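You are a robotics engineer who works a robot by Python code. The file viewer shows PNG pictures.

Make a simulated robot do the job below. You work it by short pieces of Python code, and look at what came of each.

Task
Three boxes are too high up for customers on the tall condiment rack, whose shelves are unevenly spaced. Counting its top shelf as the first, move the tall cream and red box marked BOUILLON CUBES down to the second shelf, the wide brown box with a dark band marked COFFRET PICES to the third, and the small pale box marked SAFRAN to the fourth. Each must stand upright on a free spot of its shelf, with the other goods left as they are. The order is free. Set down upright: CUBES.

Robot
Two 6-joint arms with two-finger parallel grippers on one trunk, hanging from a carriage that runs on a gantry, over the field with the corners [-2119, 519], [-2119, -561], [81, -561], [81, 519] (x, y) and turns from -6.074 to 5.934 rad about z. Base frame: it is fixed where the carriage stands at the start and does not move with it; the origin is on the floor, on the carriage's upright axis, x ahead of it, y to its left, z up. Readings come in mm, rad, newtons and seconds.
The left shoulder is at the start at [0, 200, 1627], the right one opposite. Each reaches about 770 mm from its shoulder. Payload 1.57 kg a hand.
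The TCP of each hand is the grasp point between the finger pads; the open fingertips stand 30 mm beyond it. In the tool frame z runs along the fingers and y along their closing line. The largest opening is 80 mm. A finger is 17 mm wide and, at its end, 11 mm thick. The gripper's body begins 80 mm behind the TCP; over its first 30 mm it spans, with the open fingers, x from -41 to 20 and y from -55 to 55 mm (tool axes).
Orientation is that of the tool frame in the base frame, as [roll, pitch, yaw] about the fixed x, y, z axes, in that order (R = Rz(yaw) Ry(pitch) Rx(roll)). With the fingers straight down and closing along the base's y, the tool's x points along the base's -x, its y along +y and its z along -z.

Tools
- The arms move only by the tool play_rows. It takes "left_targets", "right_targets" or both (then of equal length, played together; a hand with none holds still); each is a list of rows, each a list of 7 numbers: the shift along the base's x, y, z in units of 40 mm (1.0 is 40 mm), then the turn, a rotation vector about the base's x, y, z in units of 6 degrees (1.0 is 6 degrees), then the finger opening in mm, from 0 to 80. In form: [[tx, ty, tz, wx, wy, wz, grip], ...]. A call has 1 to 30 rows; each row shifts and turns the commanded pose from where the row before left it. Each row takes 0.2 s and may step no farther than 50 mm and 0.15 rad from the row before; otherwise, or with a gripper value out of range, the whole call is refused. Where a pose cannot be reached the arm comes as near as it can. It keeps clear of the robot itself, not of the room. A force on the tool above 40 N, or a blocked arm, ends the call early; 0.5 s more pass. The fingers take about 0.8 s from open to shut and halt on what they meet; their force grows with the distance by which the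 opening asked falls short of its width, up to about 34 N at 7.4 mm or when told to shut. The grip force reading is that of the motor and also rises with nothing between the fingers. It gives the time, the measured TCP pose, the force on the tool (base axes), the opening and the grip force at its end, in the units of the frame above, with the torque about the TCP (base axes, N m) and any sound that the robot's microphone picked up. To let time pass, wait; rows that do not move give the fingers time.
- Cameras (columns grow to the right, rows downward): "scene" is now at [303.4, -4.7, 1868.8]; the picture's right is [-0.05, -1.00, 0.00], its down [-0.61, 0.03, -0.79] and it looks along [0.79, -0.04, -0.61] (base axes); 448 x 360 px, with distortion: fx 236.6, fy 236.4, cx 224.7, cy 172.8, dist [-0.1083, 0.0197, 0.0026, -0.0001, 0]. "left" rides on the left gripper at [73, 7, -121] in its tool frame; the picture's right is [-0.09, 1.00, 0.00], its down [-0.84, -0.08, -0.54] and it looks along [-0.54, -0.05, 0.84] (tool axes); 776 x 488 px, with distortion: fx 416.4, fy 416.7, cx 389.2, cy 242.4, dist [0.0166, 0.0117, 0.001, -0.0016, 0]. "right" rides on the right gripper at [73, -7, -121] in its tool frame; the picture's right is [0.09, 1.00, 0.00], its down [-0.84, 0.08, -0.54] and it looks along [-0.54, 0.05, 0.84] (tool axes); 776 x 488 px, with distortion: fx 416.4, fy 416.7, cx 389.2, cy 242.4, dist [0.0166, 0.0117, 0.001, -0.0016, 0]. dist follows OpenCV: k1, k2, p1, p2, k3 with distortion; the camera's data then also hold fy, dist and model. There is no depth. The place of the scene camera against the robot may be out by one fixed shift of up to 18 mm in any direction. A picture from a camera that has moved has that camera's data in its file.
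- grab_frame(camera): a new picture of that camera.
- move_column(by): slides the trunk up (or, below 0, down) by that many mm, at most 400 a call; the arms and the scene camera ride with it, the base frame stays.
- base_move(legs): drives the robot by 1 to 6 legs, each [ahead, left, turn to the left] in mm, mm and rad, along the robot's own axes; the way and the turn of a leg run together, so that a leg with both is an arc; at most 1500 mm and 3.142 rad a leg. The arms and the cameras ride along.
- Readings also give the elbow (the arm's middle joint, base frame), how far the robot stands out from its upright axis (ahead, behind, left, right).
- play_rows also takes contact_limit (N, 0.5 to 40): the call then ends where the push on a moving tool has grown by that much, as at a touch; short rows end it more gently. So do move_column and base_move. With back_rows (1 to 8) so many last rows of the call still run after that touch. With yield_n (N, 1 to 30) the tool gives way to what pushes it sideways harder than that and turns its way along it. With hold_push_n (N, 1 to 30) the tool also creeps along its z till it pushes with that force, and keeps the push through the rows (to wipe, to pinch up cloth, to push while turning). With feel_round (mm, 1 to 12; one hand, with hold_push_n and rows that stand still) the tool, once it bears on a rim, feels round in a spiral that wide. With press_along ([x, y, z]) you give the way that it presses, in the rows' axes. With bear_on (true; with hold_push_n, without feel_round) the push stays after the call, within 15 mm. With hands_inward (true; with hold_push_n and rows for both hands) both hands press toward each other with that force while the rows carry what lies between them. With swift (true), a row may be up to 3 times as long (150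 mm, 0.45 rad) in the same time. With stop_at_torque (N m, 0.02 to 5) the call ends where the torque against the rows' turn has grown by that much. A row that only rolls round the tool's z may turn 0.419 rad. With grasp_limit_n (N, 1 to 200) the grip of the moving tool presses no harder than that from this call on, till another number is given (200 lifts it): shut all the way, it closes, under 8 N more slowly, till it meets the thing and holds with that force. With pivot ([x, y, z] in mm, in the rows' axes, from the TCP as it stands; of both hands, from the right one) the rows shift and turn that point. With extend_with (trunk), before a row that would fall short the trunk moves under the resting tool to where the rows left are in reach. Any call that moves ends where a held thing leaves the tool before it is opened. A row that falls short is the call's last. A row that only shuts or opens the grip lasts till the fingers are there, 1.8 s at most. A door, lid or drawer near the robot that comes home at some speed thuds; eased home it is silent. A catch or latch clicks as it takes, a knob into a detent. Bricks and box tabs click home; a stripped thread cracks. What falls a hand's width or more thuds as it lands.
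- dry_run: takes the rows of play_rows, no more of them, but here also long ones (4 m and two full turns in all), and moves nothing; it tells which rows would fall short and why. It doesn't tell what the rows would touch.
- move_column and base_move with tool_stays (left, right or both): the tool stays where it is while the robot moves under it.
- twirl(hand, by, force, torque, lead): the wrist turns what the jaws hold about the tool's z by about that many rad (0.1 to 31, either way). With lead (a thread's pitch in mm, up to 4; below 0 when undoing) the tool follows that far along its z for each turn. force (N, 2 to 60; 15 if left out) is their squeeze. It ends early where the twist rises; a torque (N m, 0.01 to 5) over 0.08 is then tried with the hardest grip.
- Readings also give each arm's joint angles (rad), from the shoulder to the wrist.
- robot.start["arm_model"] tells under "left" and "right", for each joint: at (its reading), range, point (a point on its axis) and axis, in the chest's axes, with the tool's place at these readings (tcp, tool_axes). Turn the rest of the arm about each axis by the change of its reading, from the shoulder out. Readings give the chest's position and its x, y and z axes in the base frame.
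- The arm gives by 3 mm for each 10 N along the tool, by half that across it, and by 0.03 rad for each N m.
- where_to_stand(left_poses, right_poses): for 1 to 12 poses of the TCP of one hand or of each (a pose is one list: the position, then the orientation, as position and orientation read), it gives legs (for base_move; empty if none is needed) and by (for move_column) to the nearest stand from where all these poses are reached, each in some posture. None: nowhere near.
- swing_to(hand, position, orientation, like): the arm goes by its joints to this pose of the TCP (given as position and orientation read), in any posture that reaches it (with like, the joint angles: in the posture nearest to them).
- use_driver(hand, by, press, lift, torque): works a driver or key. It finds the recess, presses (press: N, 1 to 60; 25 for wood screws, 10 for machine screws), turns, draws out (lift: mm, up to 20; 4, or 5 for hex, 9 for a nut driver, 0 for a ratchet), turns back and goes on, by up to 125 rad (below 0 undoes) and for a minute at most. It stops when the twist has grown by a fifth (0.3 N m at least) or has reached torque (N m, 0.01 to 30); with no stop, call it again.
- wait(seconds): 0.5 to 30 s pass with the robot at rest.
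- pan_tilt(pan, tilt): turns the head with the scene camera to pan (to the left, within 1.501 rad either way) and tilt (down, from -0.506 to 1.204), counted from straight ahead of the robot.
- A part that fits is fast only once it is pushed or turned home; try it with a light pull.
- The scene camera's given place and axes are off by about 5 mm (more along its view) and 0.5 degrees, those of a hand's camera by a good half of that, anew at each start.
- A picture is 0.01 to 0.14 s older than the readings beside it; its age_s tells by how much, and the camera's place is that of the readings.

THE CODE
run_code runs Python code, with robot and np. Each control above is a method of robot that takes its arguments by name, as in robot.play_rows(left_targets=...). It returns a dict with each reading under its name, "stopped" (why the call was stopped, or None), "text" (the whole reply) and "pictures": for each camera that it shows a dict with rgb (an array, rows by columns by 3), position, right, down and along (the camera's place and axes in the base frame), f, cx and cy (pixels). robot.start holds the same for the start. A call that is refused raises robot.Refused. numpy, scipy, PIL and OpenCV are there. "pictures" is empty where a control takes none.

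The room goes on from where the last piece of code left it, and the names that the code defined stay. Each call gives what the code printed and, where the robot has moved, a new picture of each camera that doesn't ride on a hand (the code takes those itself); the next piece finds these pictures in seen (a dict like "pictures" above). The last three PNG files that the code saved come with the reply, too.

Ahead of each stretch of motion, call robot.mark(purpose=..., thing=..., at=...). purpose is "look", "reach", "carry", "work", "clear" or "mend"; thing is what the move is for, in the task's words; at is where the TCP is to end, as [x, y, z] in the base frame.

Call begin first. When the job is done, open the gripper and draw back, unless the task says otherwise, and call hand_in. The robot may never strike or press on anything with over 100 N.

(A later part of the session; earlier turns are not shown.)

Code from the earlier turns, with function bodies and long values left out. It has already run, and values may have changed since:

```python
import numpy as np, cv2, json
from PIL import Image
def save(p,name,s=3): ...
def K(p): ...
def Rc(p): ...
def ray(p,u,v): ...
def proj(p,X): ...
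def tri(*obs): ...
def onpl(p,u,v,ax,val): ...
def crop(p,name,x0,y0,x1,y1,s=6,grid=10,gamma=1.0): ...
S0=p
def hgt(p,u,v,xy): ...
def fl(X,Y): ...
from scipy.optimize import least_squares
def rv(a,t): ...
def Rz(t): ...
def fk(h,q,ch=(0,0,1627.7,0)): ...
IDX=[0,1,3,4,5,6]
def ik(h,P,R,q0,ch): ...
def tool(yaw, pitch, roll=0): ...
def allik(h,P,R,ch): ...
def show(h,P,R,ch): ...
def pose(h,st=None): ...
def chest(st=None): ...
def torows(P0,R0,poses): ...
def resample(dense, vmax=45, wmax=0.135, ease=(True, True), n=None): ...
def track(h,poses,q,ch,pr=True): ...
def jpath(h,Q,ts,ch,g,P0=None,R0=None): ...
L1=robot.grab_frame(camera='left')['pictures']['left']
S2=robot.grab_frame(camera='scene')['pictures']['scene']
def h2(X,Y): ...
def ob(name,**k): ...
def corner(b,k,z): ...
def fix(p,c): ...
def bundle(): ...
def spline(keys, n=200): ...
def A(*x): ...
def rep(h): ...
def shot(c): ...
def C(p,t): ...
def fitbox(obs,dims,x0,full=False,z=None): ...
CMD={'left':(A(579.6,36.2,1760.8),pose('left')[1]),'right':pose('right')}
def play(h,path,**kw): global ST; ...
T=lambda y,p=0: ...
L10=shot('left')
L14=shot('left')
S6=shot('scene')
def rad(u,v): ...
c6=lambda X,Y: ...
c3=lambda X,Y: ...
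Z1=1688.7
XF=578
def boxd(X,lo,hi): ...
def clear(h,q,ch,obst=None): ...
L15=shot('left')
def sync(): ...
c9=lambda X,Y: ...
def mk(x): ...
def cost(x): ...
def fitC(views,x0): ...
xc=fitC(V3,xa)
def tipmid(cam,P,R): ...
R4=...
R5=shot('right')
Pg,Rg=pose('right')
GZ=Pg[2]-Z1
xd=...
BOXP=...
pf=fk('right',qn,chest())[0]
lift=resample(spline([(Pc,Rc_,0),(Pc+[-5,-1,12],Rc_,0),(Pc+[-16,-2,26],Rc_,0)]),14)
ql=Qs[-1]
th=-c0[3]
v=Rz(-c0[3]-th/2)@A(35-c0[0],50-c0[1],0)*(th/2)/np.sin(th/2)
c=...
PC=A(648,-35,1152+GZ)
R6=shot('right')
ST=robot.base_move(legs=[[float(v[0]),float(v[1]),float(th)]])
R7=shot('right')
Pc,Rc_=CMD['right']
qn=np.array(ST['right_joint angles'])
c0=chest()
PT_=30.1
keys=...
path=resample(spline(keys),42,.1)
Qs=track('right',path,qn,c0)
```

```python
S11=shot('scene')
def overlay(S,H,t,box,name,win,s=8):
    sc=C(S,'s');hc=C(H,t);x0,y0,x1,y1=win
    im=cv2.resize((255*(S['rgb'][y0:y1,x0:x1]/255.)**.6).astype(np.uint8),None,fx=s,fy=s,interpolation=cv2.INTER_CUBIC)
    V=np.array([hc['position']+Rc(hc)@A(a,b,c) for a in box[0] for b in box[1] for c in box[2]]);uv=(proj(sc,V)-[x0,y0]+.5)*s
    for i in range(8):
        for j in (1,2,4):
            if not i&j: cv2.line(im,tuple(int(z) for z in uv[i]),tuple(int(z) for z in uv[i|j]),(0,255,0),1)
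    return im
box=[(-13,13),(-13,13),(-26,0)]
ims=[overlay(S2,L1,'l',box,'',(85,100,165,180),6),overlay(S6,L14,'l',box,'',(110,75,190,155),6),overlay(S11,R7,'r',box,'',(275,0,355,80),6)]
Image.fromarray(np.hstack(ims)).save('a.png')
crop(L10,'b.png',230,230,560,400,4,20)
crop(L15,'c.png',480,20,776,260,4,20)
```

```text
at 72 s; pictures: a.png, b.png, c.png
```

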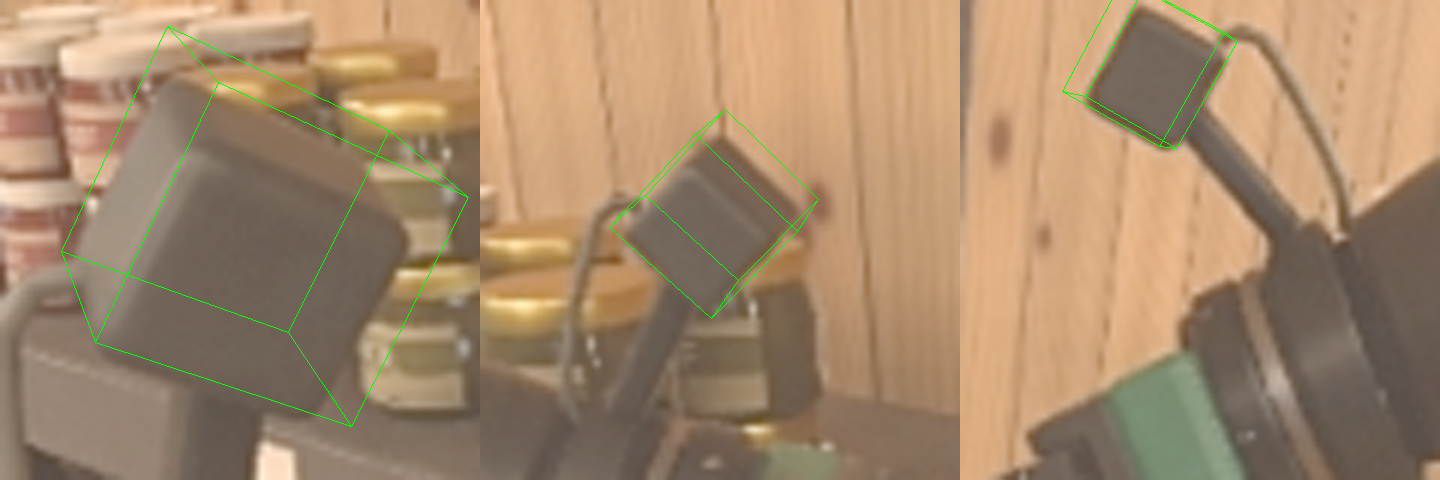

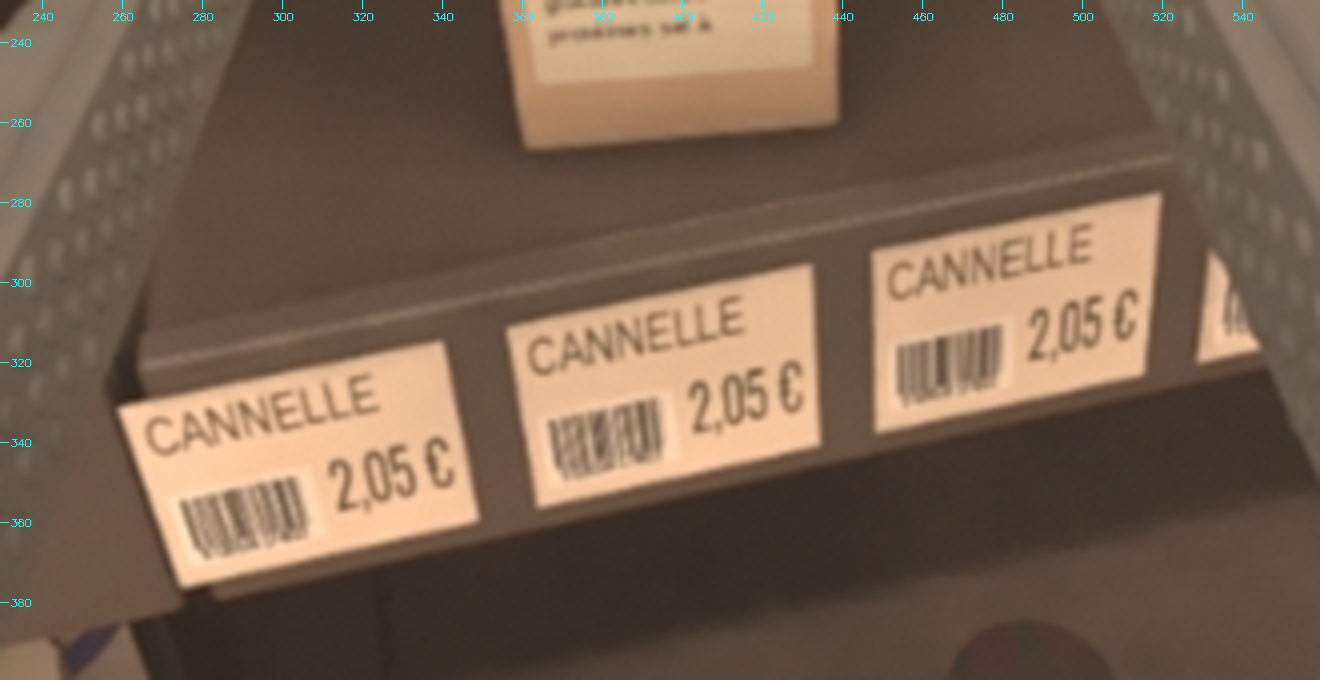

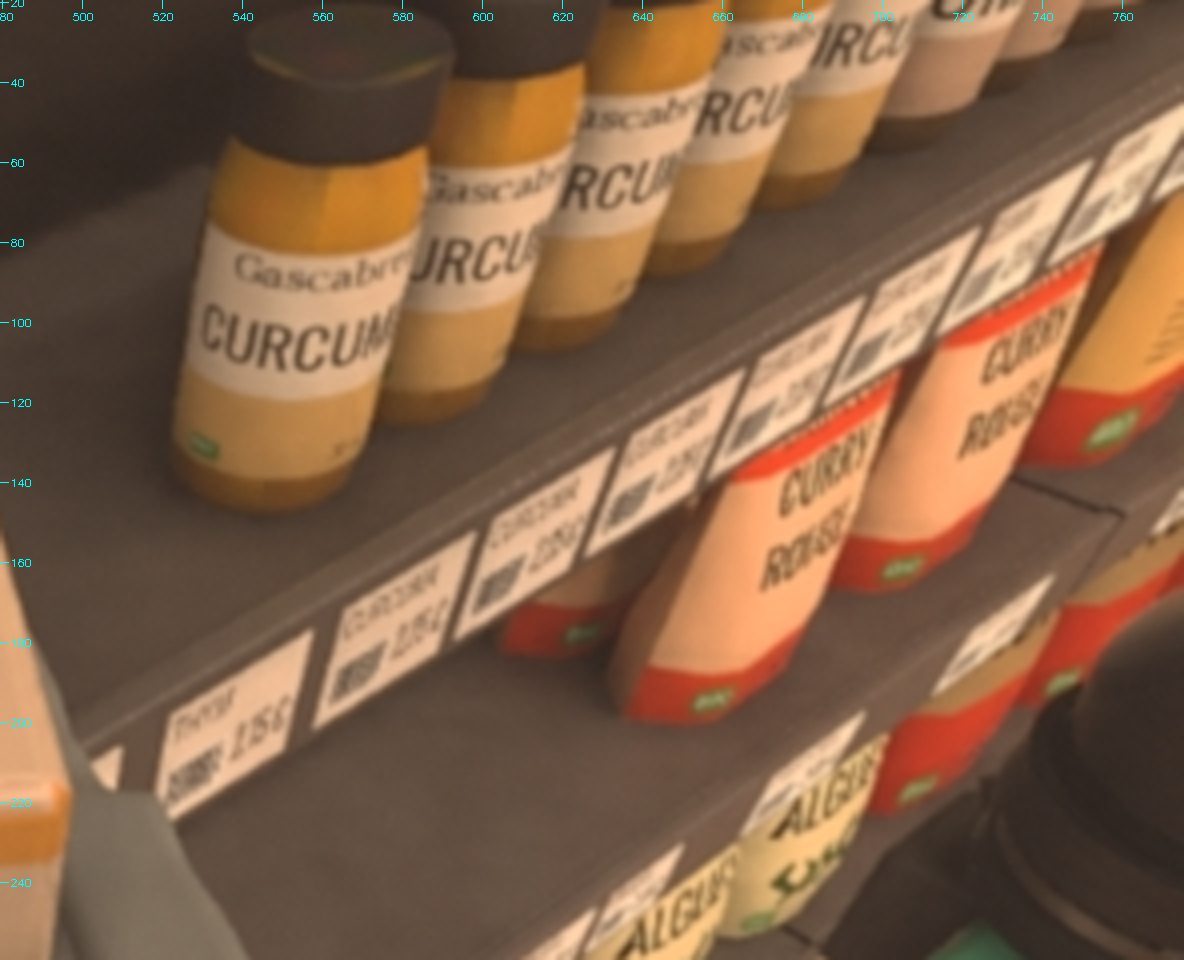

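```python
l10=C(L10,'l');l15=C(L15,'l');c4=lambda x0,y0,X,Y:(x0+X/4-.5,y0+Y/4-.5)
for xf in (578,581):
    print(xf,'s2 top',[onpl(l10,*c4(230,230,*p),0,xf) for p in [(150,365),(1150,160)]],'bottom',[onpl(l10,*c4(230,230,*p),0,xf) for p in [(220,600),(1250,371)]])
    print(xf,'s3 top',[onpl(l15,*c4(480,20,*p),0,xf) for p in [(110,737),(600,428),(1000,183)]])
s0=C(S0,'s');print(tri((l15,*c4(480,20,313,629)),(s0,264.5,308)),tri((l15,*c4(480,20,476,530)),(s0,283,306.3)))
Pr,Rr=pose('right');hc=C(R7,'r')
CAMB=np.array([Rr.T@(hc['position']+Rc(hc)@A(a,b,c)-Pr) for a in(-13,13) for b in(-13,13) for c in(-26,0)]);print(CAMB.round())
def hull(V,n=6):
    return np.array([V[i]+(V[i|j]-V[i])*t for i in range(8) for j in(1,2,4) if not i&j for t in np.linspace(0,1,n)])
CH=hull(CAMB)
def camclear(P,R,zb=1391): return min(boxd(P+R@c,[XF-1,-2000,zb],[900,2000,1440]) for c in CH)
for yaw in (0,10,15,25):
    for x in (625,635,645):
        R=T(yaw,30.1);P=A(x,-30,1152+GZ);B=P+BOXP@R.T;Cc=P+CAMB@R.T
        print(yaw,x,'box near x',B[:,0].min().round(),'cam top',Cc[Cc[:,2].argmax()].round(),'clear',round(camclear(P,R),1),round(camclear(P+[0,0,8],R),1))
```

```text
578 s2 top [array([ 578. ,  266.3, 1440.9]), array([ 578. ,  123.9, 1441. ])] bottom [array([ 578. ,  267.3, 1394.2]), array([ 578.,  103., 1394.])]
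578 s3 top [array([ 578. ,  -79.2, 1149.3]), array([ 578. , -234.5, 1154.8]), array([ 578. , -392.5, 1157.9])]
581 s2 top [array([ 581. ,  267. , 1438.4]), array([ 581. ,  122.2, 1438.5])] bottom [array([ 581. ,  268.1, 1390.9]), array([ 581. ,  101. , 1390.7])]
581 s3 top [array([ 581. ,  -82.9, 1145. ]), array([ 581. , -240.9, 1150.6]), array([ 581. , -401.7, 1153.8])]
(array([ 575.8, -137.8, 1147.8]), [[0.1, 0.0], [0.0, -0.0]]) (array([ 576.9, -193.2, 1146.6]), [[0.1, 0.0], [0.0, -0.0]])
[[  98.  -20. -137.]
 [  84.  -19. -115.]
 [  76.  -18. -151.]
 [  62.  -17. -129.]
 [ 100.    6. -137.]
 [  86.    7. -115.]
 [  79.    8. -151.]
 [  65.    9. -129.]]
0 625 box near x 584.0 cam top [ 557.  -36. 1390.] clear 18.0 14.2
0 635 box near x 594.0 cam top [ 567.  -36. 1390.] clear 9.1 5.4
0 645 box near x 604.0 cam top [ 577.  -36. 1390.] clear 0.5 0.0
10 625 box near x 578.0 cam top [ 559.  -47. 1390.] clear 16.3 12.4
10 635 box near x 588.0 cam top [ 569.  -47. 1390.] clear 7.5 3.5
10 645 box near x 598.0 cam top [ 579.  -47. 1390.] clear 0.5 0.0
15 625 box near x 576.0 cam top [ 561.  -53. 1390.] clear 14.6 11.0
15 635 box near x 586.0 cam top [ 571.  -53. 1390.] clear 6.1 2.2
15 645 box near x 596.0 cam top [ 581.  -53. 1390.] clear 0.5 0.0
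25 625 box near x 573.0 cam top [ 566.  -64. 1390.] clear 10.2 6.8
25 635 box near x 583.0 cam top [ 576.  -64. 1390.] clear 1.2 0.0
25 645 box near x 593.0 cam top [ 586.  -64. 1390.] clear 0.5 0.0
at 72 s; pictures: none, as the robot has not moved
```

```python
PC=A(631,-32,1152+GZ)
c1=(30,258,1626.8,0.001)
P1=pose('right')[0]+[0,204,0]
def carry(P1,R1_):
    return [(P1,R1_,0),(A(520,-138,1797),T(17,25),0),(A(453,-138,1775),T(13,20),0),(A(443,-122,1680),T(11,20),0),(A(443,-85,1480),T(7,22),0),(A(446,-48,1320),T(3,25),0),(A(490,-38,1268),T(2,25),0),(A(590,-33,1256),T(2,26),0)]
path=resample(spline(carry(P1,CMD['right'][1])+[(PC+[0,0,8],T(2,28),0),(PC,T(2,30.1),0)]),42,.1)
Qs=track('right',path,qn,c1,pr=False);print(np.array(Qs)[:,IDX].min(0),np.array(Qs)[:,IDX].max(0),Qs[-1])
robot.mark(purpose='carry',thing='COFFRET PICES box to the third shelf',at=[float(x) for x in PC])
ST=robot.base_move(legs=[[0,204,0]]);sync();rep('right')
path=resample(spline(carry(*CMD['right'])),42,.1)
Qs=track('right',path,ST['right_joint angles'],chest())
print([(int((P+BOXP@R.T)[:,0].max()),int((P+BOXP@R.T)[:,2].min()),int(camclear(P,R))) for P,R,g in path])
print(len(path),robot.dry_run(right_targets=torows(*CMD['right'],path))['text'])
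R8=shot('right');save(R8,'a.png',1)
```

```text
[ 0.24 -0.04  0.79 -2.71  0.57 -0.55] [ 0.85  1.79  2.36 -2.06  1.96  0.08] [ 0.24  0.53  0.    1.03 -2.71  0.58 -0.51]
None [30.7, 261.8, -0.001] (31.4, 259.5, 1626.4, np.float64(-0.001599998634668764)) [ 391.4  405.3 1305.7] [ 591.9 -128.4 1796.2]
t 73.8 stopped None right [ 591.9 -128.4 1796.2] yaw 20.5 pitch 30.3 roll -0.2 F [0.2, -0.4, -4.5] T [-0.05, 0.09, -0.01] open 68.7 grip 26.9 q [0.59, 1.909, 0.0, 0.492, -2.363, 1.602, -0.578] []
[ 574. -132. 1797.] tip [ 599. -123. 1782.] q [ 0.62  1.79  0.8  -2.32  1.72 -0.45] el [ 265. -109. 1724.] wr [ 389. -198. 1906.] 
[ 534. -137. 1797.] tip [ 560. -129. 1784.] q [ 0.69  1.65  1.18 -2.24  1.84 -0.28] el [ 261. -132. 1683.] wr [ 342. -199. 1896.] 
[ 494. -138. 1794.] tip [ 521. -131. 1782.] q [ 0.76  1.55  1.47 -2.14  1.91 -0.11] el [ 250. -151. 1653.] wr [ 295. -194. 1882.] 
[ 457. -138. 1779.] tip [ 484. -131. 1769.] q [ 0.84  1.44  1.73 -2.06  1.94  0.03] el [ 234. -167. 1621.] wr [ 251. -187. 1857.] 
[ 446. -133. 1741.] tip [ 474. -128. 1731.] q [ 0.85  1.31  1.91 -2.06  1.96  0.08] el [ 230. -166. 1581.] wr [ 240. -177. 1818.] 
[ 443. -126. 1702.] tip [ 471. -120. 1692.] q [ 0.84  1.18  2.05 -2.08  1.96  0.08] el [ 227. -158. 1542.] wr [ 236. -168. 1779.] 
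[ 443. -119. 1662.] tip [ 471. -114. 1652.] q [ 0.82  1.04  2.16 -2.12  1.95  0.05] el [ 222. -143. 1503.] wr [ 235. -158. 1739.] 
[ 443. -112. 1622.] tip [ 471. -107. 1612.] q [ 0.79  0.9   2.24 -2.17  1.93  0.  ] el [ 212. -125. 1465.] wr [ 235. -148. 1700.] 
[ 443. -105. 1583.] tip [ 471. -100. 1572.] q [ 0.77  0.76  2.3  -2.23  1.89 -0.06] el [ 199. -102. 1430.] wr [ 235. -138. 1662.] 
[ 443.  -97. 1543.] tip [ 471.  -93. 1532.] q [ 0.74  0.62  2.34 -2.3   1.82 -0.14] el [ 180.  -77. 1399.] wr [ 235. -128. 1624.] 
[ 443.  -90. 1503.] tip [ 471.  -86. 1492.] q [ 0.71  0.47  2.36 -2.36  1.74 -0.23] el [ 158.  -50. 1372.] wr [ 236. -117. 1587.] 
[ 443.  -82. 1464.] tip [ 471.  -78. 1453.] q [ 0.68  0.34  2.36 -2.42  1.63 -0.31] el [ 134.  -23. 1352.] wr [ 236. -106. 1549.] 
[ 443.  -73. 1425.] tip [ 471.  -70. 1413.] q [ 0.64  0.21  2.33 -2.47  1.51 -0.39] el [ 109.    2. 1337.] wr [ 237.  -93. 1513.] 
[ 444.  -63. 1385.] tip [ 471.  -61. 1373.] q [ 0.59  0.1   2.28 -2.52  1.38 -0.45] el [  85.   24. 1329.] wr [ 239.  -80. 1477.] 
[ 445.  -54. 1346.] tip [ 472.  -52. 1334.] q [ 0.54  0.02  2.21 -2.56  1.23 -0.5 ] el [  64.   40. 1324.] wr [ 241.  -67. 1440.] 
[ 449.  -46. 1307.] tip [ 477.  -44. 1295.] q [ 0.49 -0.04  2.1  -2.58  1.06 -0.55] el [  49.   50. 1322.] wr [ 246.  -55. 1402.] 
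[ 475.  -40. 1277.] tip [ 502.  -39. 1264.] q [ 0.42 -0.01  1.93 -2.6   0.9  -0.56] el [  59.   48. 1323.] wr [ 271.  -47. 1372.] 
[ 512.  -36. 1263.] tip [ 539.  -35. 1250.] q [ 0.35  0.09  1.75 -2.64  0.8  -0.53] el [  88.   39. 1328.] wr [ 308.  -43. 1358.] 
[ 552.  -34. 1258.] tip [ 579.  -33. 1245.] q [ 0.31  0.21  1.57 -2.68  0.74 -0.51] el [ 123.   31. 1337.] wr [ 349.  -41. 1354.] 
[ 578.  -33. 1256.] tip [ 605.  -32. 1243.] q [ 0.28  0.3   1.44 -2.69  0.7  -0.5 ] el [ 148.   26. 1347.] wr [ 376.  -40. 1354.] 
[ 590.  -33. 1256.] tip [ 617.  -32. 1243.] q [ 0.27  0.34  1.38 -2.69  0.67 -0.5 ] el [ 159.   24. 1352.] wr [ 388.  -40. 1355.] 
[(667, 1712, 481), (631, 1711, 487), (595, 1706, 494), (560, 1690, 493), (550, 1652, 464), (547, 1612, 432), (546, 1573, 399), (546, 1533, 368), (545, 1494, 336), (544, 1454, 306), (543, 1415, 278), (542, 1375, 253), (541, 1337, 231), (540, 1298, 214), (540, 1259, 202), (544, 1220, 194), (568, 1190, 169), (605, 1176, 132), (645, 1171, 91), (671, 1170, 64), (682, 1170, 52)]
21 every row is in reach
at 74 s; pictures: scene, a.png
```

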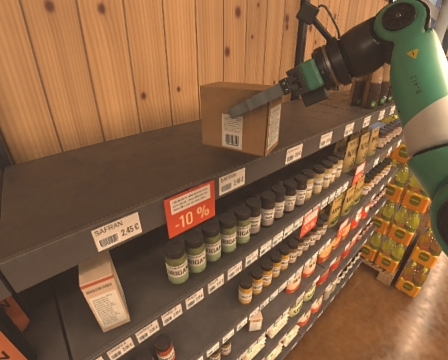

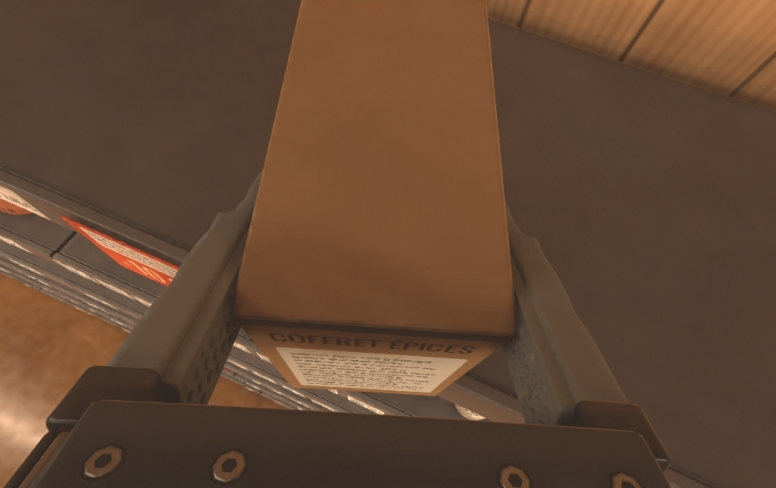

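```python
play('right',path)
R9=shot('right');S12=shot('scene');save(R9,'a.png',2);crop(S12,'b.png',110,230,300,360,6,20,.7)
```

```text
t 79.4 stopped None right [ 590.1  -30.7 1259. ] yaw 2.0 pitch 25.9 roll -0.1 F [0.6, 0.3, -4.4] T [0.0, 0.13, -0.01] open 68.7 grip 26.7 q [0.267, 0.344, 0.0, 1.386, -2.697, 0.677, -0.489] []
at 79 s; pictures: scene, a.png, b.png
```

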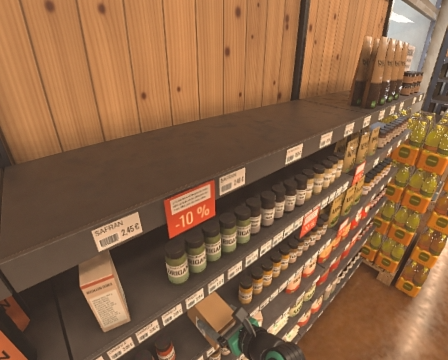

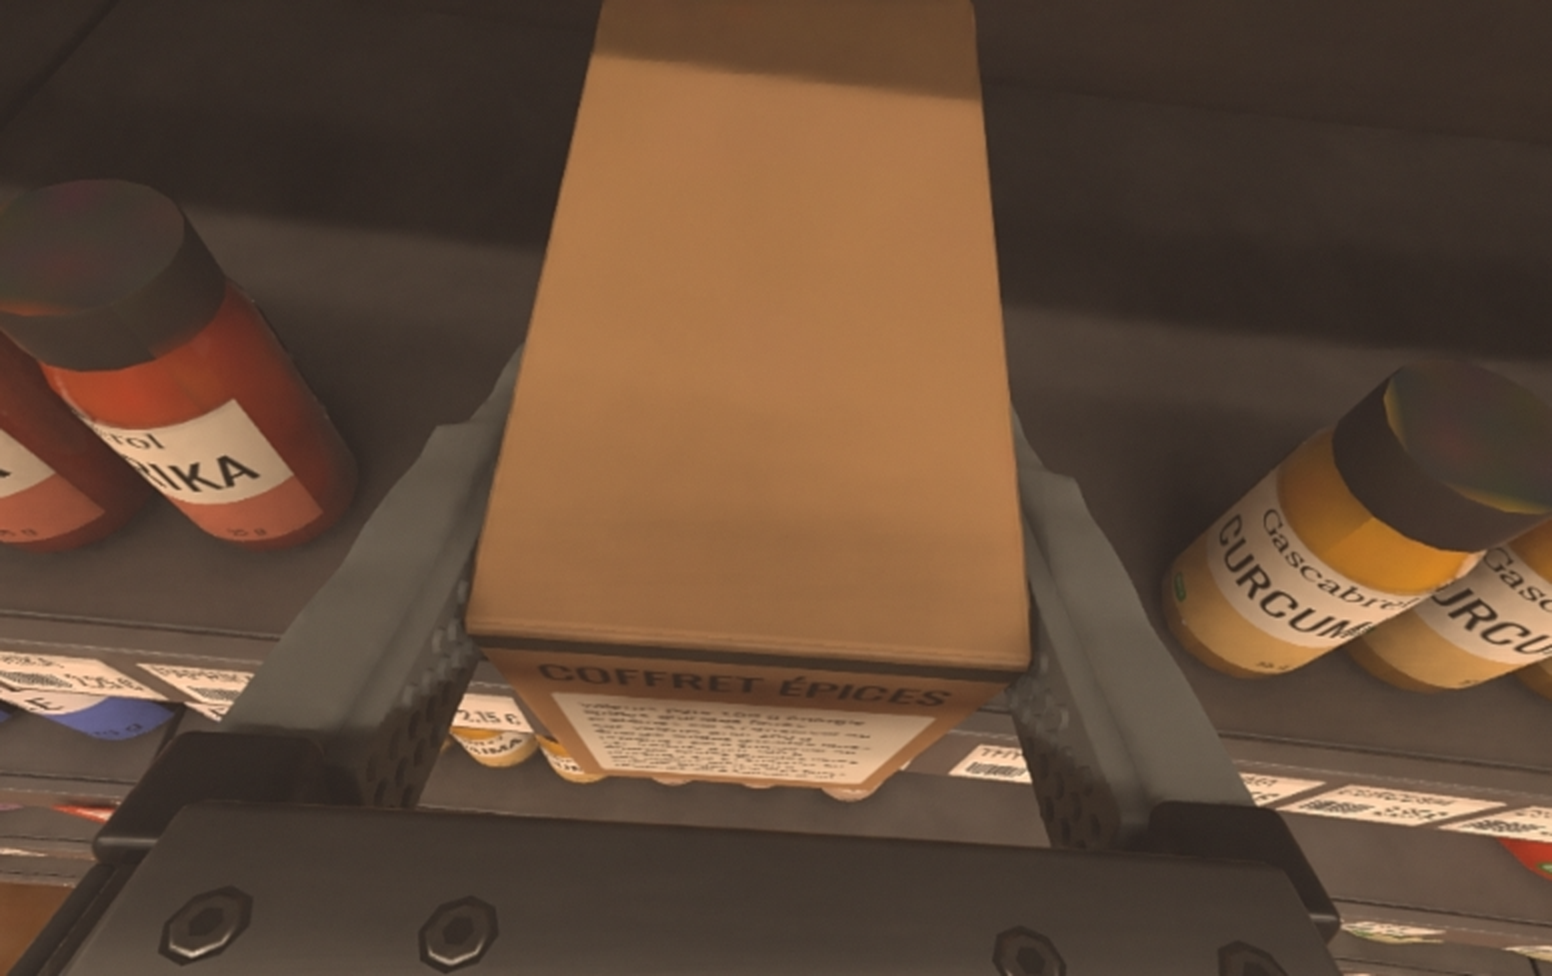

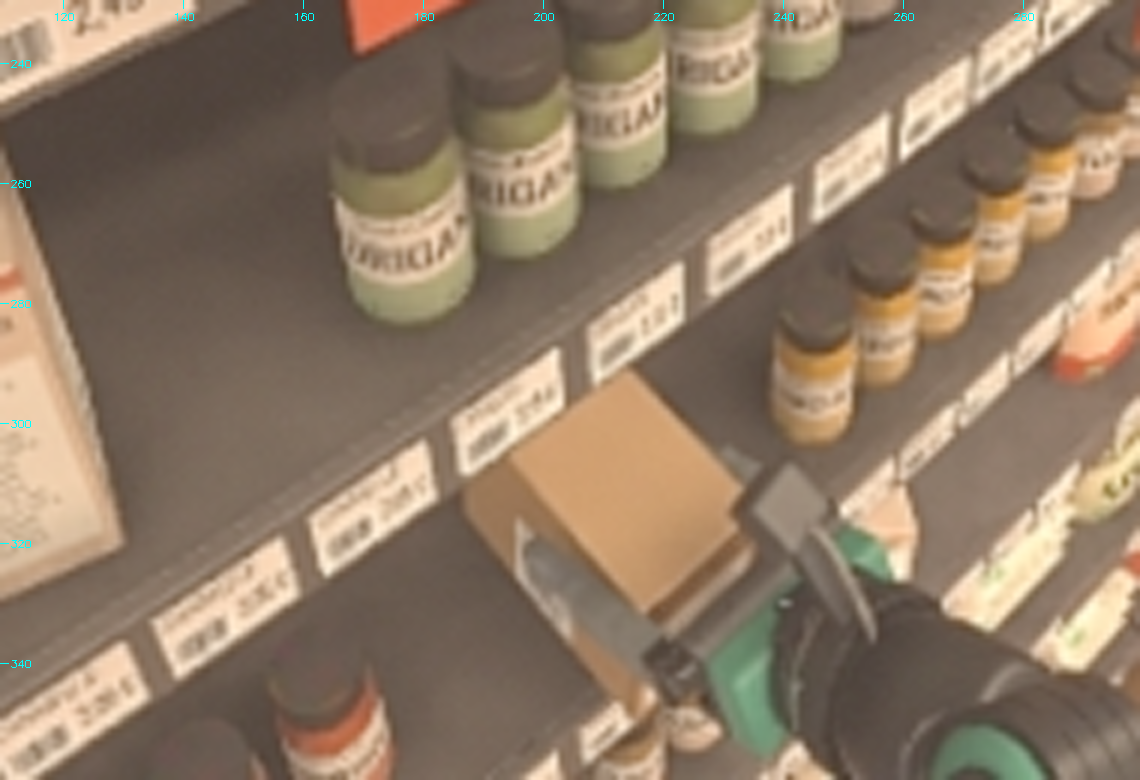

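```python
Pr,Rr=pose('right');r9=C(R9,'r')
def inhand(cam,P,R,obs):
    def V(x,k): return P+R@(A(x[0],x[1],x[2])+rv([0,1,0],np.radians(x[3]))@(T(0,30).T@A((k[0]+1)/2*126.9,k[1]*34.6,(k[2]-1)*108.5)))
    def f(x):
        res=[]
        for k,uv in obs:
            if k[0]==0:
                a=proj(cam,[V(x,(s,k[1],k[2])) for s in(-1,1)]);t=(a[1]-a[0])/np.linalg.norm(a[1]-a[0]);d=A(*uv)-a[0];res.append(t[0]*d[1]-t[1]*d[0])
            else: res+=list(proj(cam,V(x,k))[0]-uv)
        return res
    s=least_squares(f,[1,0,-48,0]);print(s.x,s.fun.round(1));return s.x,np.array([R.T@(V(s.x,(a,b,c))-P) for a in(-1,1) for b in(-1,1) for c in(0,1)])
x5,B5=inhand(C(R5,'r'),Pg,Rg,[((-1,1,1),(235,316)),((-1,-1,1),(514.5,334)),((-1,1,0),(294,388)),((-1,-1,0),(436.5,396)),((0,1,1),(301,0)),((0,-1,1),(486,0))])
x9,B9=inhand(r9,Pr,Rr,[((-1,1,1),h2(467,633)),((-1,-1,1),h2(1029,671)),((-1,1,0),h2(590,772)),((-1,-1,0),h2(869,790)),((0,1,1),h2(603,0)),((0,-1,1),h2(973,0))])
print((Pg+B5@Rg.T)[::2]);print((Pr+B9@Rr.T)[::2])
for z in (1150,1154): print(z,'edge',[onpl(r9,*h2(*uv),2,z) for uv in [(20,641),(240,660),(1260,762),(1540,792)]],'strip back',[onpl(r9,*h2(*uv),2,z) for uv in [(20,617),(1540,767)]])
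print('jars',onpl(r9,*h2(357,480),2,1152),onpl(r9,*h2(1163,600),2,1152))
crop(R9,'a.png',0,290,180,380,7);crop(R9,'b.png',590,340,776,430,7)
```

```text
[  1.24  -1.24 -47.4   -0.36] [-1.2 -0.3  1.7  1.2 -3.4 -1.8 -0.  -1.1 -3.7  1.5]
[  1.6   -0.53 -46.59   0.19] [-0.4  0.2  0.9  0.6 -4.1 -1.1  1.9 -1.3 -2.4  1.4]
[[ 777.72 -521.9  1688.01]
 [ 716.82 -489.05 1688.13]
 [ 837.97 -410.22 1686.94]
 [ 777.06 -377.36 1687.07]]
[[ 558.09  -65.68 1172.55]
 [ 555.79    3.48 1172.69]
 [ 684.57  -61.51 1181.95]
 [ 682.28    7.65 1182.09]]
1150 edge [array([ 581. ,  157.4, 1150. ]), array([ 580.9,  102.2, 1150. ]), array([ 580.4, -178.6, 1150. ]), array([ 580.8, -256.8, 1150. ])] strip back [array([ 587.4,  160.9, 1150. ]), array([ 587.8, -259.8, 1150. ])]
1154 edge [array([ 579.8,  154.2, 1154. ]), array([ 579.7,   99.9, 1154. ]), array([ 579.2, -176. , 1154. ]), array([ 579.6, -252.8, 1154. ])] strip back [array([ 586.1,  157.5, 1154. ]), array([ 586.5, -255.8, 1154. ])]
jars [ 638.2   90.3 1152. ] [ 626.1 -158.2 1152. ]
at 79 s; pictures: a.png, b.png
```

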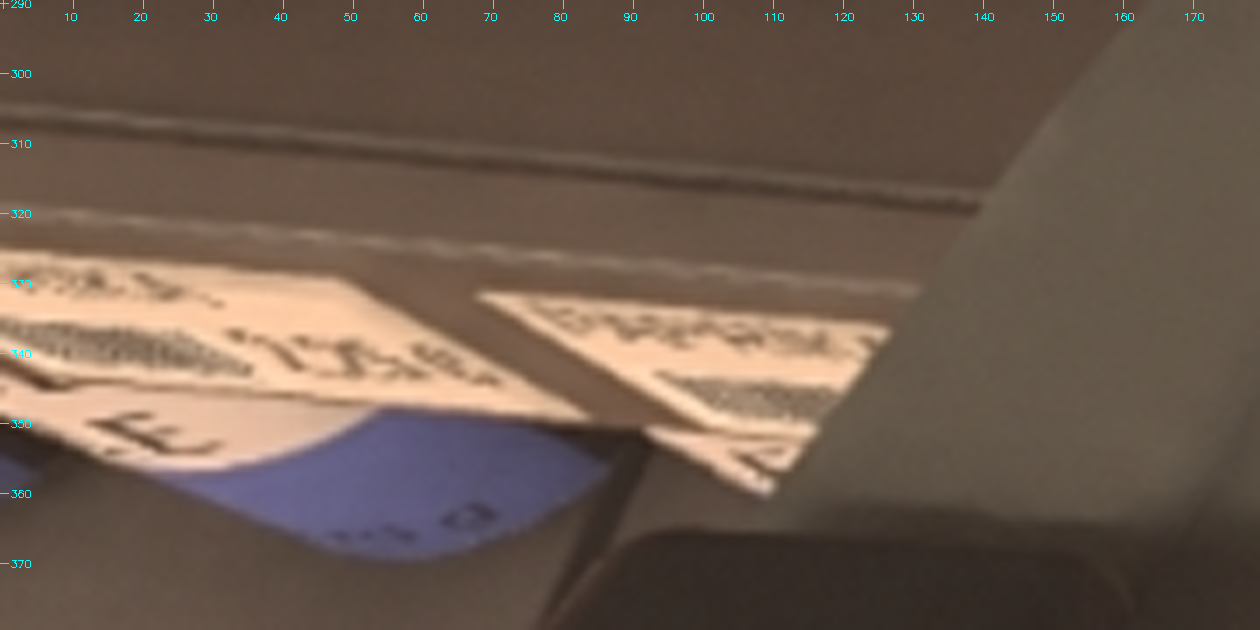

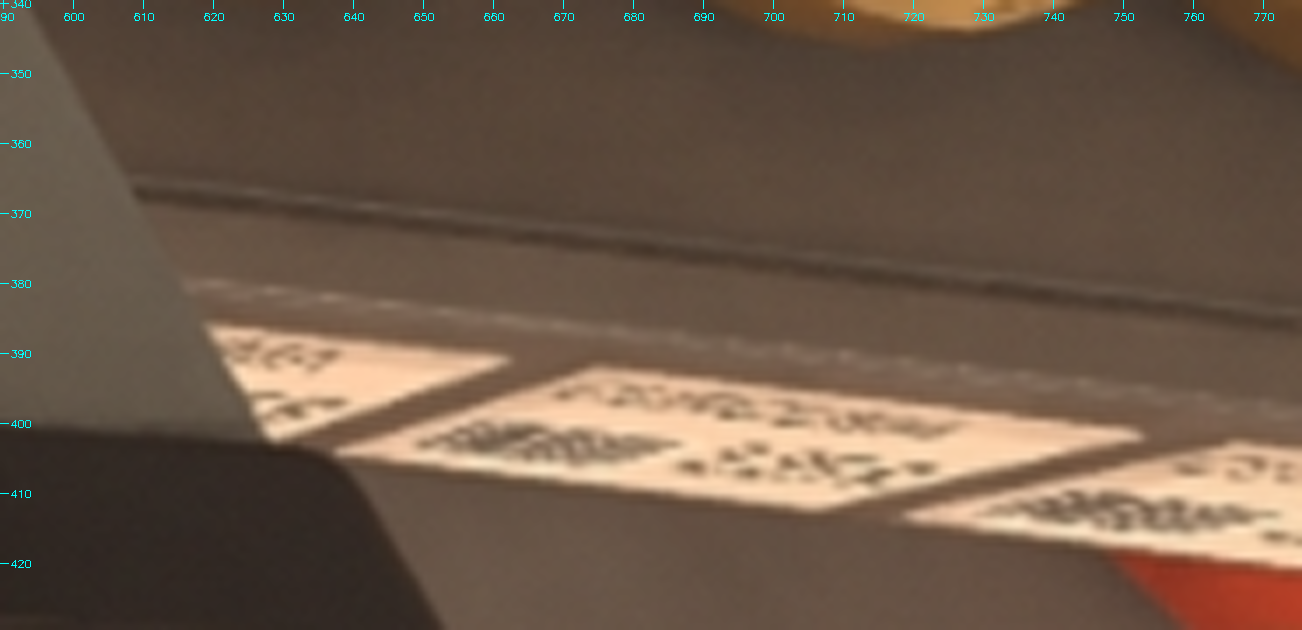

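```python
Pc,Rc_=CMD['right']
keys=[(Pc,Rc_,0),(A(618,-33,1249),T(1.5,27.5),0),(A(634,-33,1242),T(1,30.2),0)]
path=resample(spline(keys),16,.03)
Qs=track('right',path,ST['right_joint angles'],chest())
print([(round((P+B9@R.T)[:,2].min()),round((P+B9@R.T)[:,0].min()),round(camclear(P,R),1)) for P,R,g in path])
d=robot.dry_run(right_targets=torows(Pc,Rc_,path))['text'];print(d)
if 'every row' in d:
    play('right',path)
    if not ST['stopped']:
        Pc,Rc_=CMD['right']
        play('right',[(Pc-[0,0,d],Rc_,0) for d in (3,6,9,12,15,18)],contact_limit=6)
    R10=shot('right');save(R10,'a.png',2)
```

```text
[ 596.  -33. 1255.] tip [ 622.  -32. 1242.] q [ 0.27  0.36  1.35 -2.69  0.66 -0.5 ] el [ 165.   24. 1355.] wr [ 394.  -40. 1354.] 
[ 608.  -33. 1252.] tip [ 634.  -32. 1239.] q [ 0.26  0.41  1.27 -2.7   0.64 -0.5 ] el [ 177.   22. 1362.] wr [ 407.  -39. 1353.] 
[ 619.  -33. 1249.] tip [ 646.  -32. 1235.] q [ 0.25  0.46  1.18 -2.71  0.61 -0.49] el [ 191.   20. 1370.] wr [ 420.  -38. 1353.] 
[ 628.  -33. 1245.] tip [ 654.  -32. 1230.] q [ 0.24  0.5   1.11 -2.73  0.6  -0.47] el [ 202.   19. 1377.] wr [ 431.  -37. 1354.] 
[ 632.  -33. 1243.] tip [ 658.  -33. 1228.] q [ 0.23  0.53  1.07 -2.75  0.6  -0.46] el [ 208.   18. 1382.] wr [ 437.  -37. 1355.] 
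[ 634.  -33. 1242.] tip [ 660.  -33. 1227.] q [ 0.23  0.54  1.05 -2.75  0.6  -0.45] el [ 210.   18. 1384.] wr [ 440.  -36. 1355.] 
[(1169, 553, np.float64(47.0)), (1166, 566, np.float64(34.4)), (1163, 578, np.float64(22.8)), (1160, 587, np.float64(13.7)), (1159, 592, np.float64(8.8)), (1158, 594, np.float64(6.3))]
every row is in reach
t 81.0 stopped None right [ 634.5  -31.7 1241.1] yaw 0.7 pitch 30.0 roll 0.2 F [0.1, 0.0, -3.0] T [0.04, 0.1, -0.03] open 68.7 grip 27.1 q [0.227, 0.539, 0.0, 1.047, -2.758, 0.586, -0.452] []
t 82.8 stopped stopped in row 6 (right hand): the force on the tool changed by as much as was asked; the commanded pose now lies on the row's line, as far along as the tool got right [ 635.7  -33.2 1231.2] yaw 0.7 pitch 30.0 roll 0.2 F [0.4, 0.7, -3.1] T [0.02, -0.03, -0.03] open 68.7 grip 26.3 q [0.229, 0.557, 0.0, 0.97, -2.716, 0.532, -0.499] []
at 83 s; pictures: scene, a.png
```

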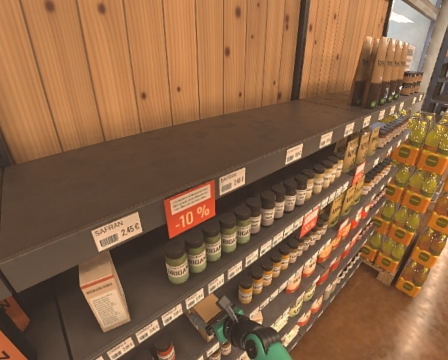

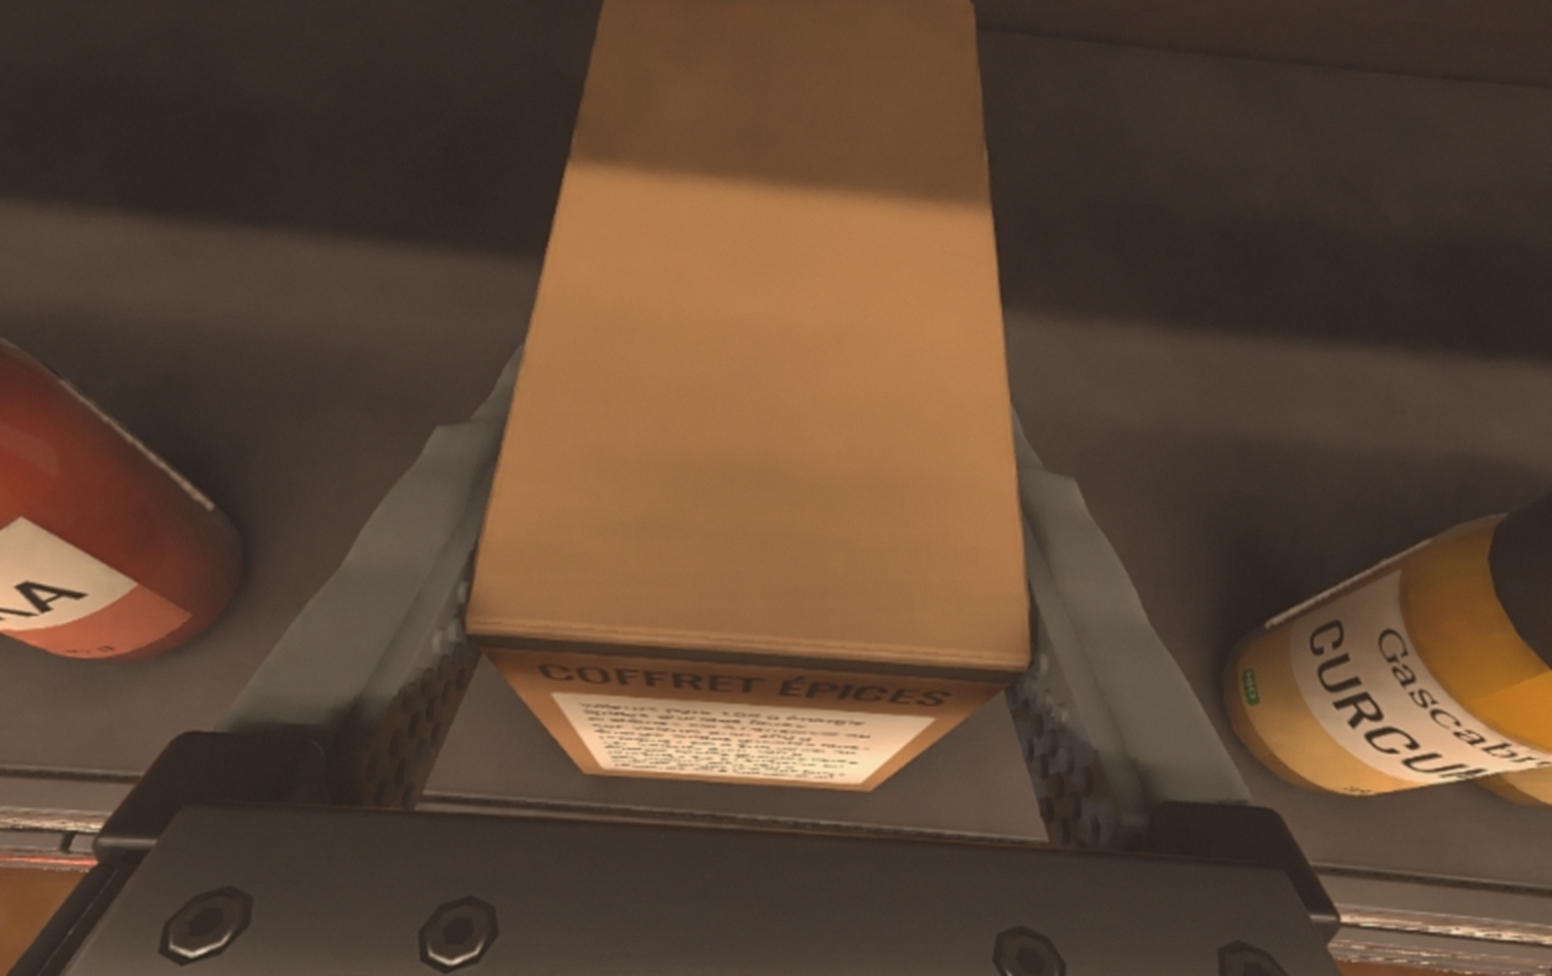

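```python
Pc,Rc_=CMD['right'];hz=A(Rc_[0,2],Rc_[1,2],0);hz/=np.linalg.norm(hz)
END=Pc-170*hz+[0,0,30]
robot.mark(purpose='clear',thing='COFFRET PICES box',at=[float(x) for x in END])
play('right',[(Pc,Rc_,80)])
path=resample(spline([(Pc,Rc_,80),(Pc-40*hz+[0,0,2],Rc_,80),(Pc-100*hz+[0,0,14],Rc_,80),(END,Rc_,80)]),32)
d=robot.dry_run(right_targets=torows(Pc,Rc_,path))['text'];print(d)
if 'every row' in d and ST['right_opening']>78: play('right',path)
R11=shot('right');S13=shot('scene');save(R11,'a.png',2);save(S13,'b.png',3)
```

```text
t 84.0 stopped None right [ 633.7  -33.5 1230.8] yaw 0.7 pitch 30.0 roll 0.2 F [-0.2, 0.6, 0.0] T [0.0, 0.03, -0.01] open 80.0 grip 0.0 q [0.23, 0.55, 0.0, 0.976, -2.714, 0.532, -0.501] []
every row is in reach
t 86.0 stopped None right [ 463.8  -34.4 1262.7] yaw 0.8 pitch 30.0 roll 0.1 F [-0.3, 0.0, -0.2] T [0.02, 0.0, 0.01] open 80.0 grip 0.1 q [0.386, -0.024, 0.0, 1.951, -2.717, 0.962, -0.464] []
at 86 s; pictures: scene, a.png, b.png
```

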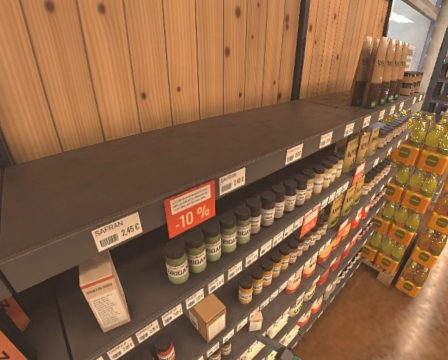

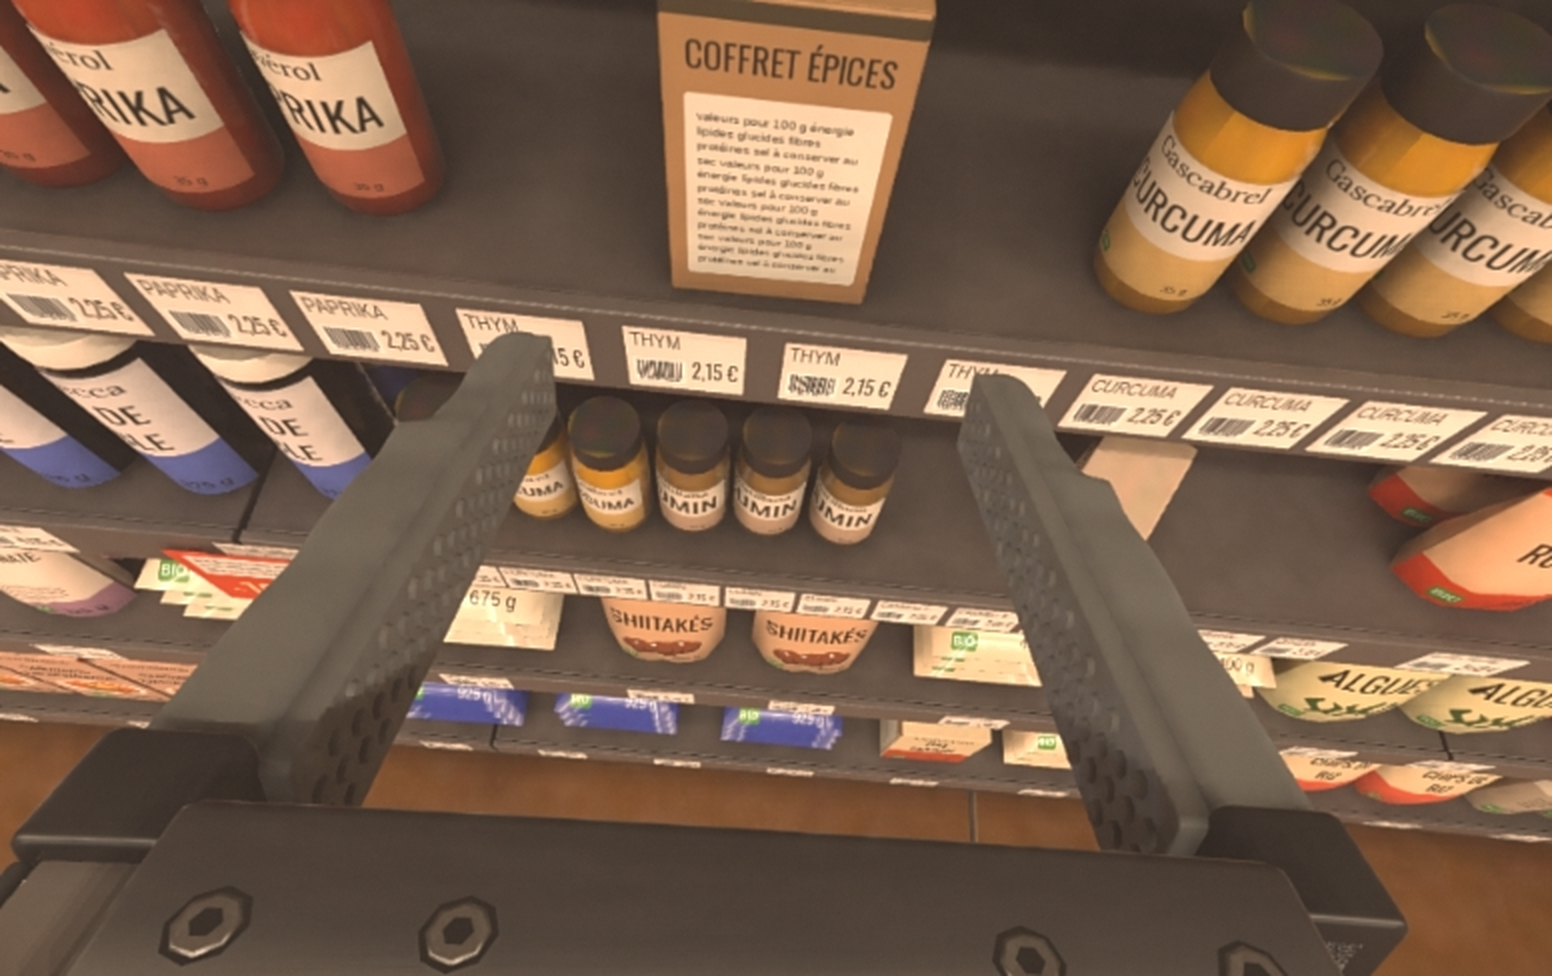

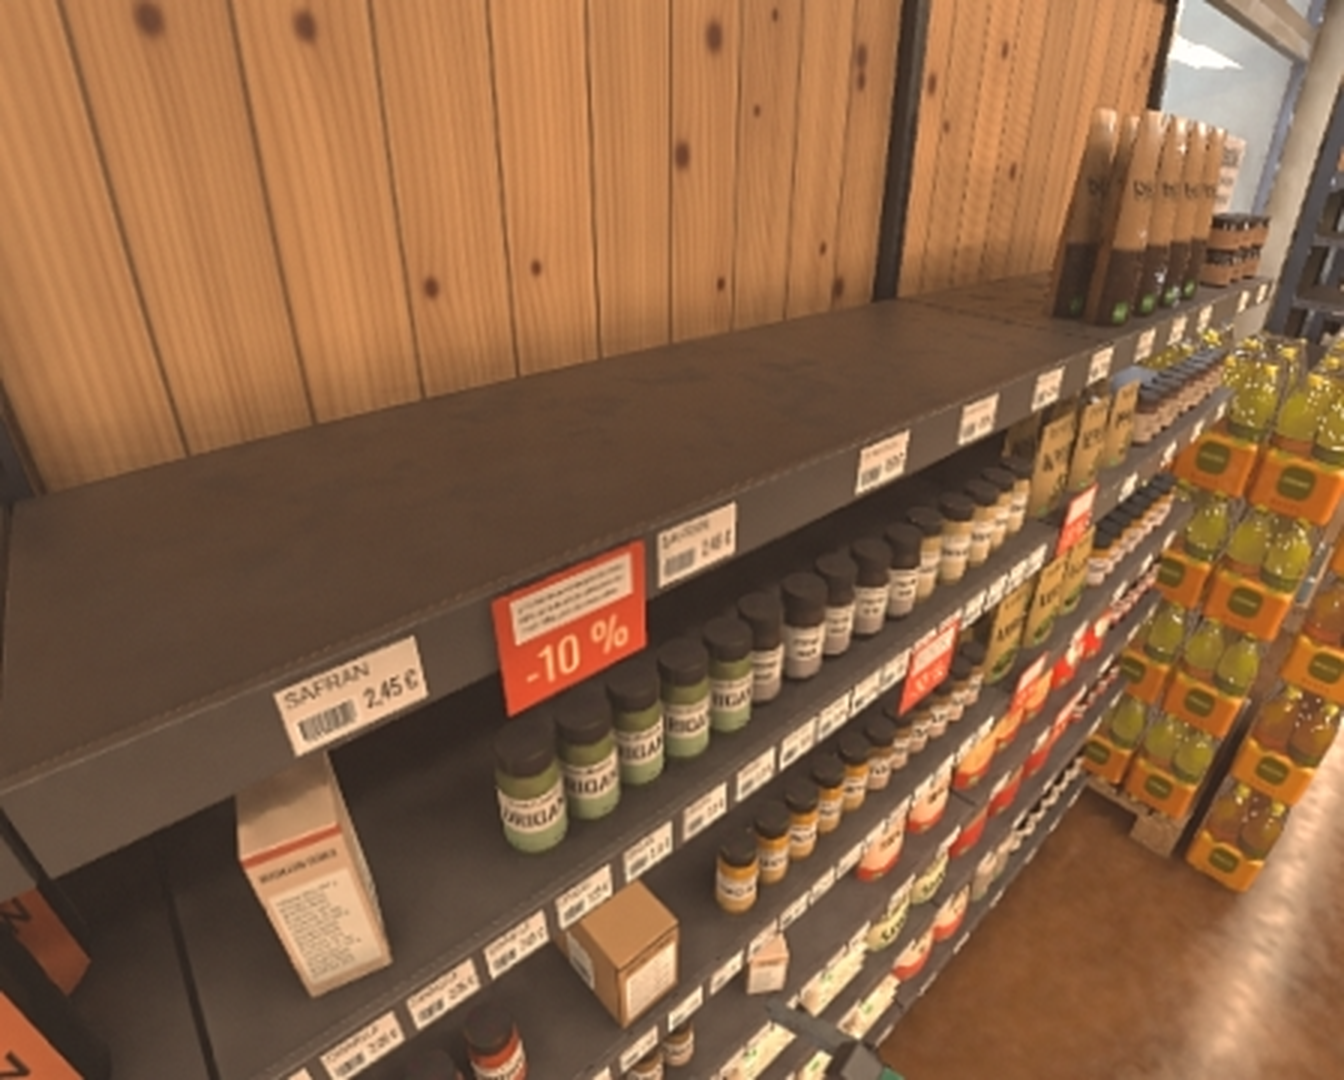

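```python
r11=C(R11,'r');s13=C(S13,'s')
print('COFFRET front corners',[onpl(r11,*h2(*uv),2,1149) for uv in [(673,287),(862,304)]],'edge',onpl(r11,*h2(760,321),2,1149))
print('BOUILLON front corners',[onpl(s13,*c3(*uv),2,1437.5) for uv in [(312,997),(391,964)]])
print('SAFRAN front corners',[onpl(s13,*c3(*uv),2,894) for uv in [(748,994),(781,989)]])
print('bag top now',proj(s13,[627.9,-804.1,1943.1])*3,'paprika',onpl(r11,*h2(443,165),2,1149),'curcuma',onpl(r11,*h2(1094,262),2,1149))
L19=shot('left');save(L19,'a.png',1)
print(ST['left_opening'],ST['right_opening'],ST['left_position'],ST['right_position'])
```

```text
COFFRET front corners [array([ 595.9,   -0.7, 1149. ]), array([ 597.2,  -69.8, 1149. ])] edge [ 584.7  -33.1 1149. ]
BOUILLON front corners [array([ 612.9,  211.4, 1437.5]), array([ 602.9,  164.5, 1437.5])]
SAFRAN front corners [array([ 619. , -212.5,  894. ]), array([ 594.3, -250.4,  894. ])]
bag top now [[1142.17  108.57]] paprika [ 642.8   92.  1149. ] curcuma [ 629.8 -160.6 1149. ]
80.0 80.0 [391.6, 405.7, 1305.8] [463.8, -34.4, 1262.7]
at 86 s; pictures: a.png
```

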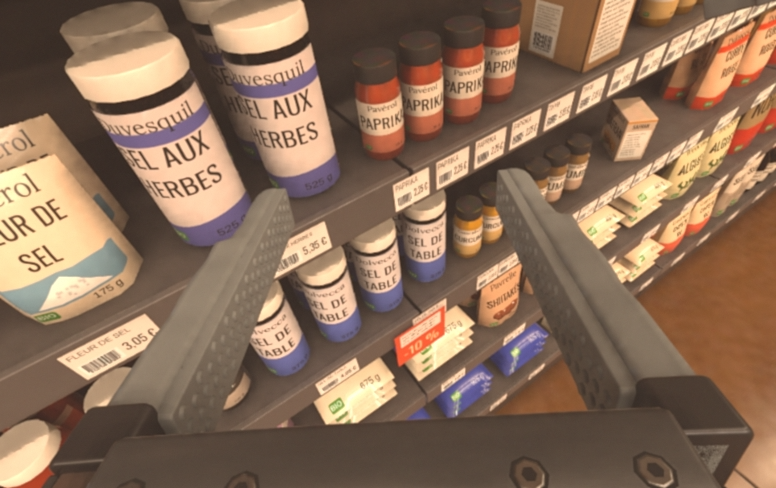

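Request:
hand_in()

```text
Handed in.
```

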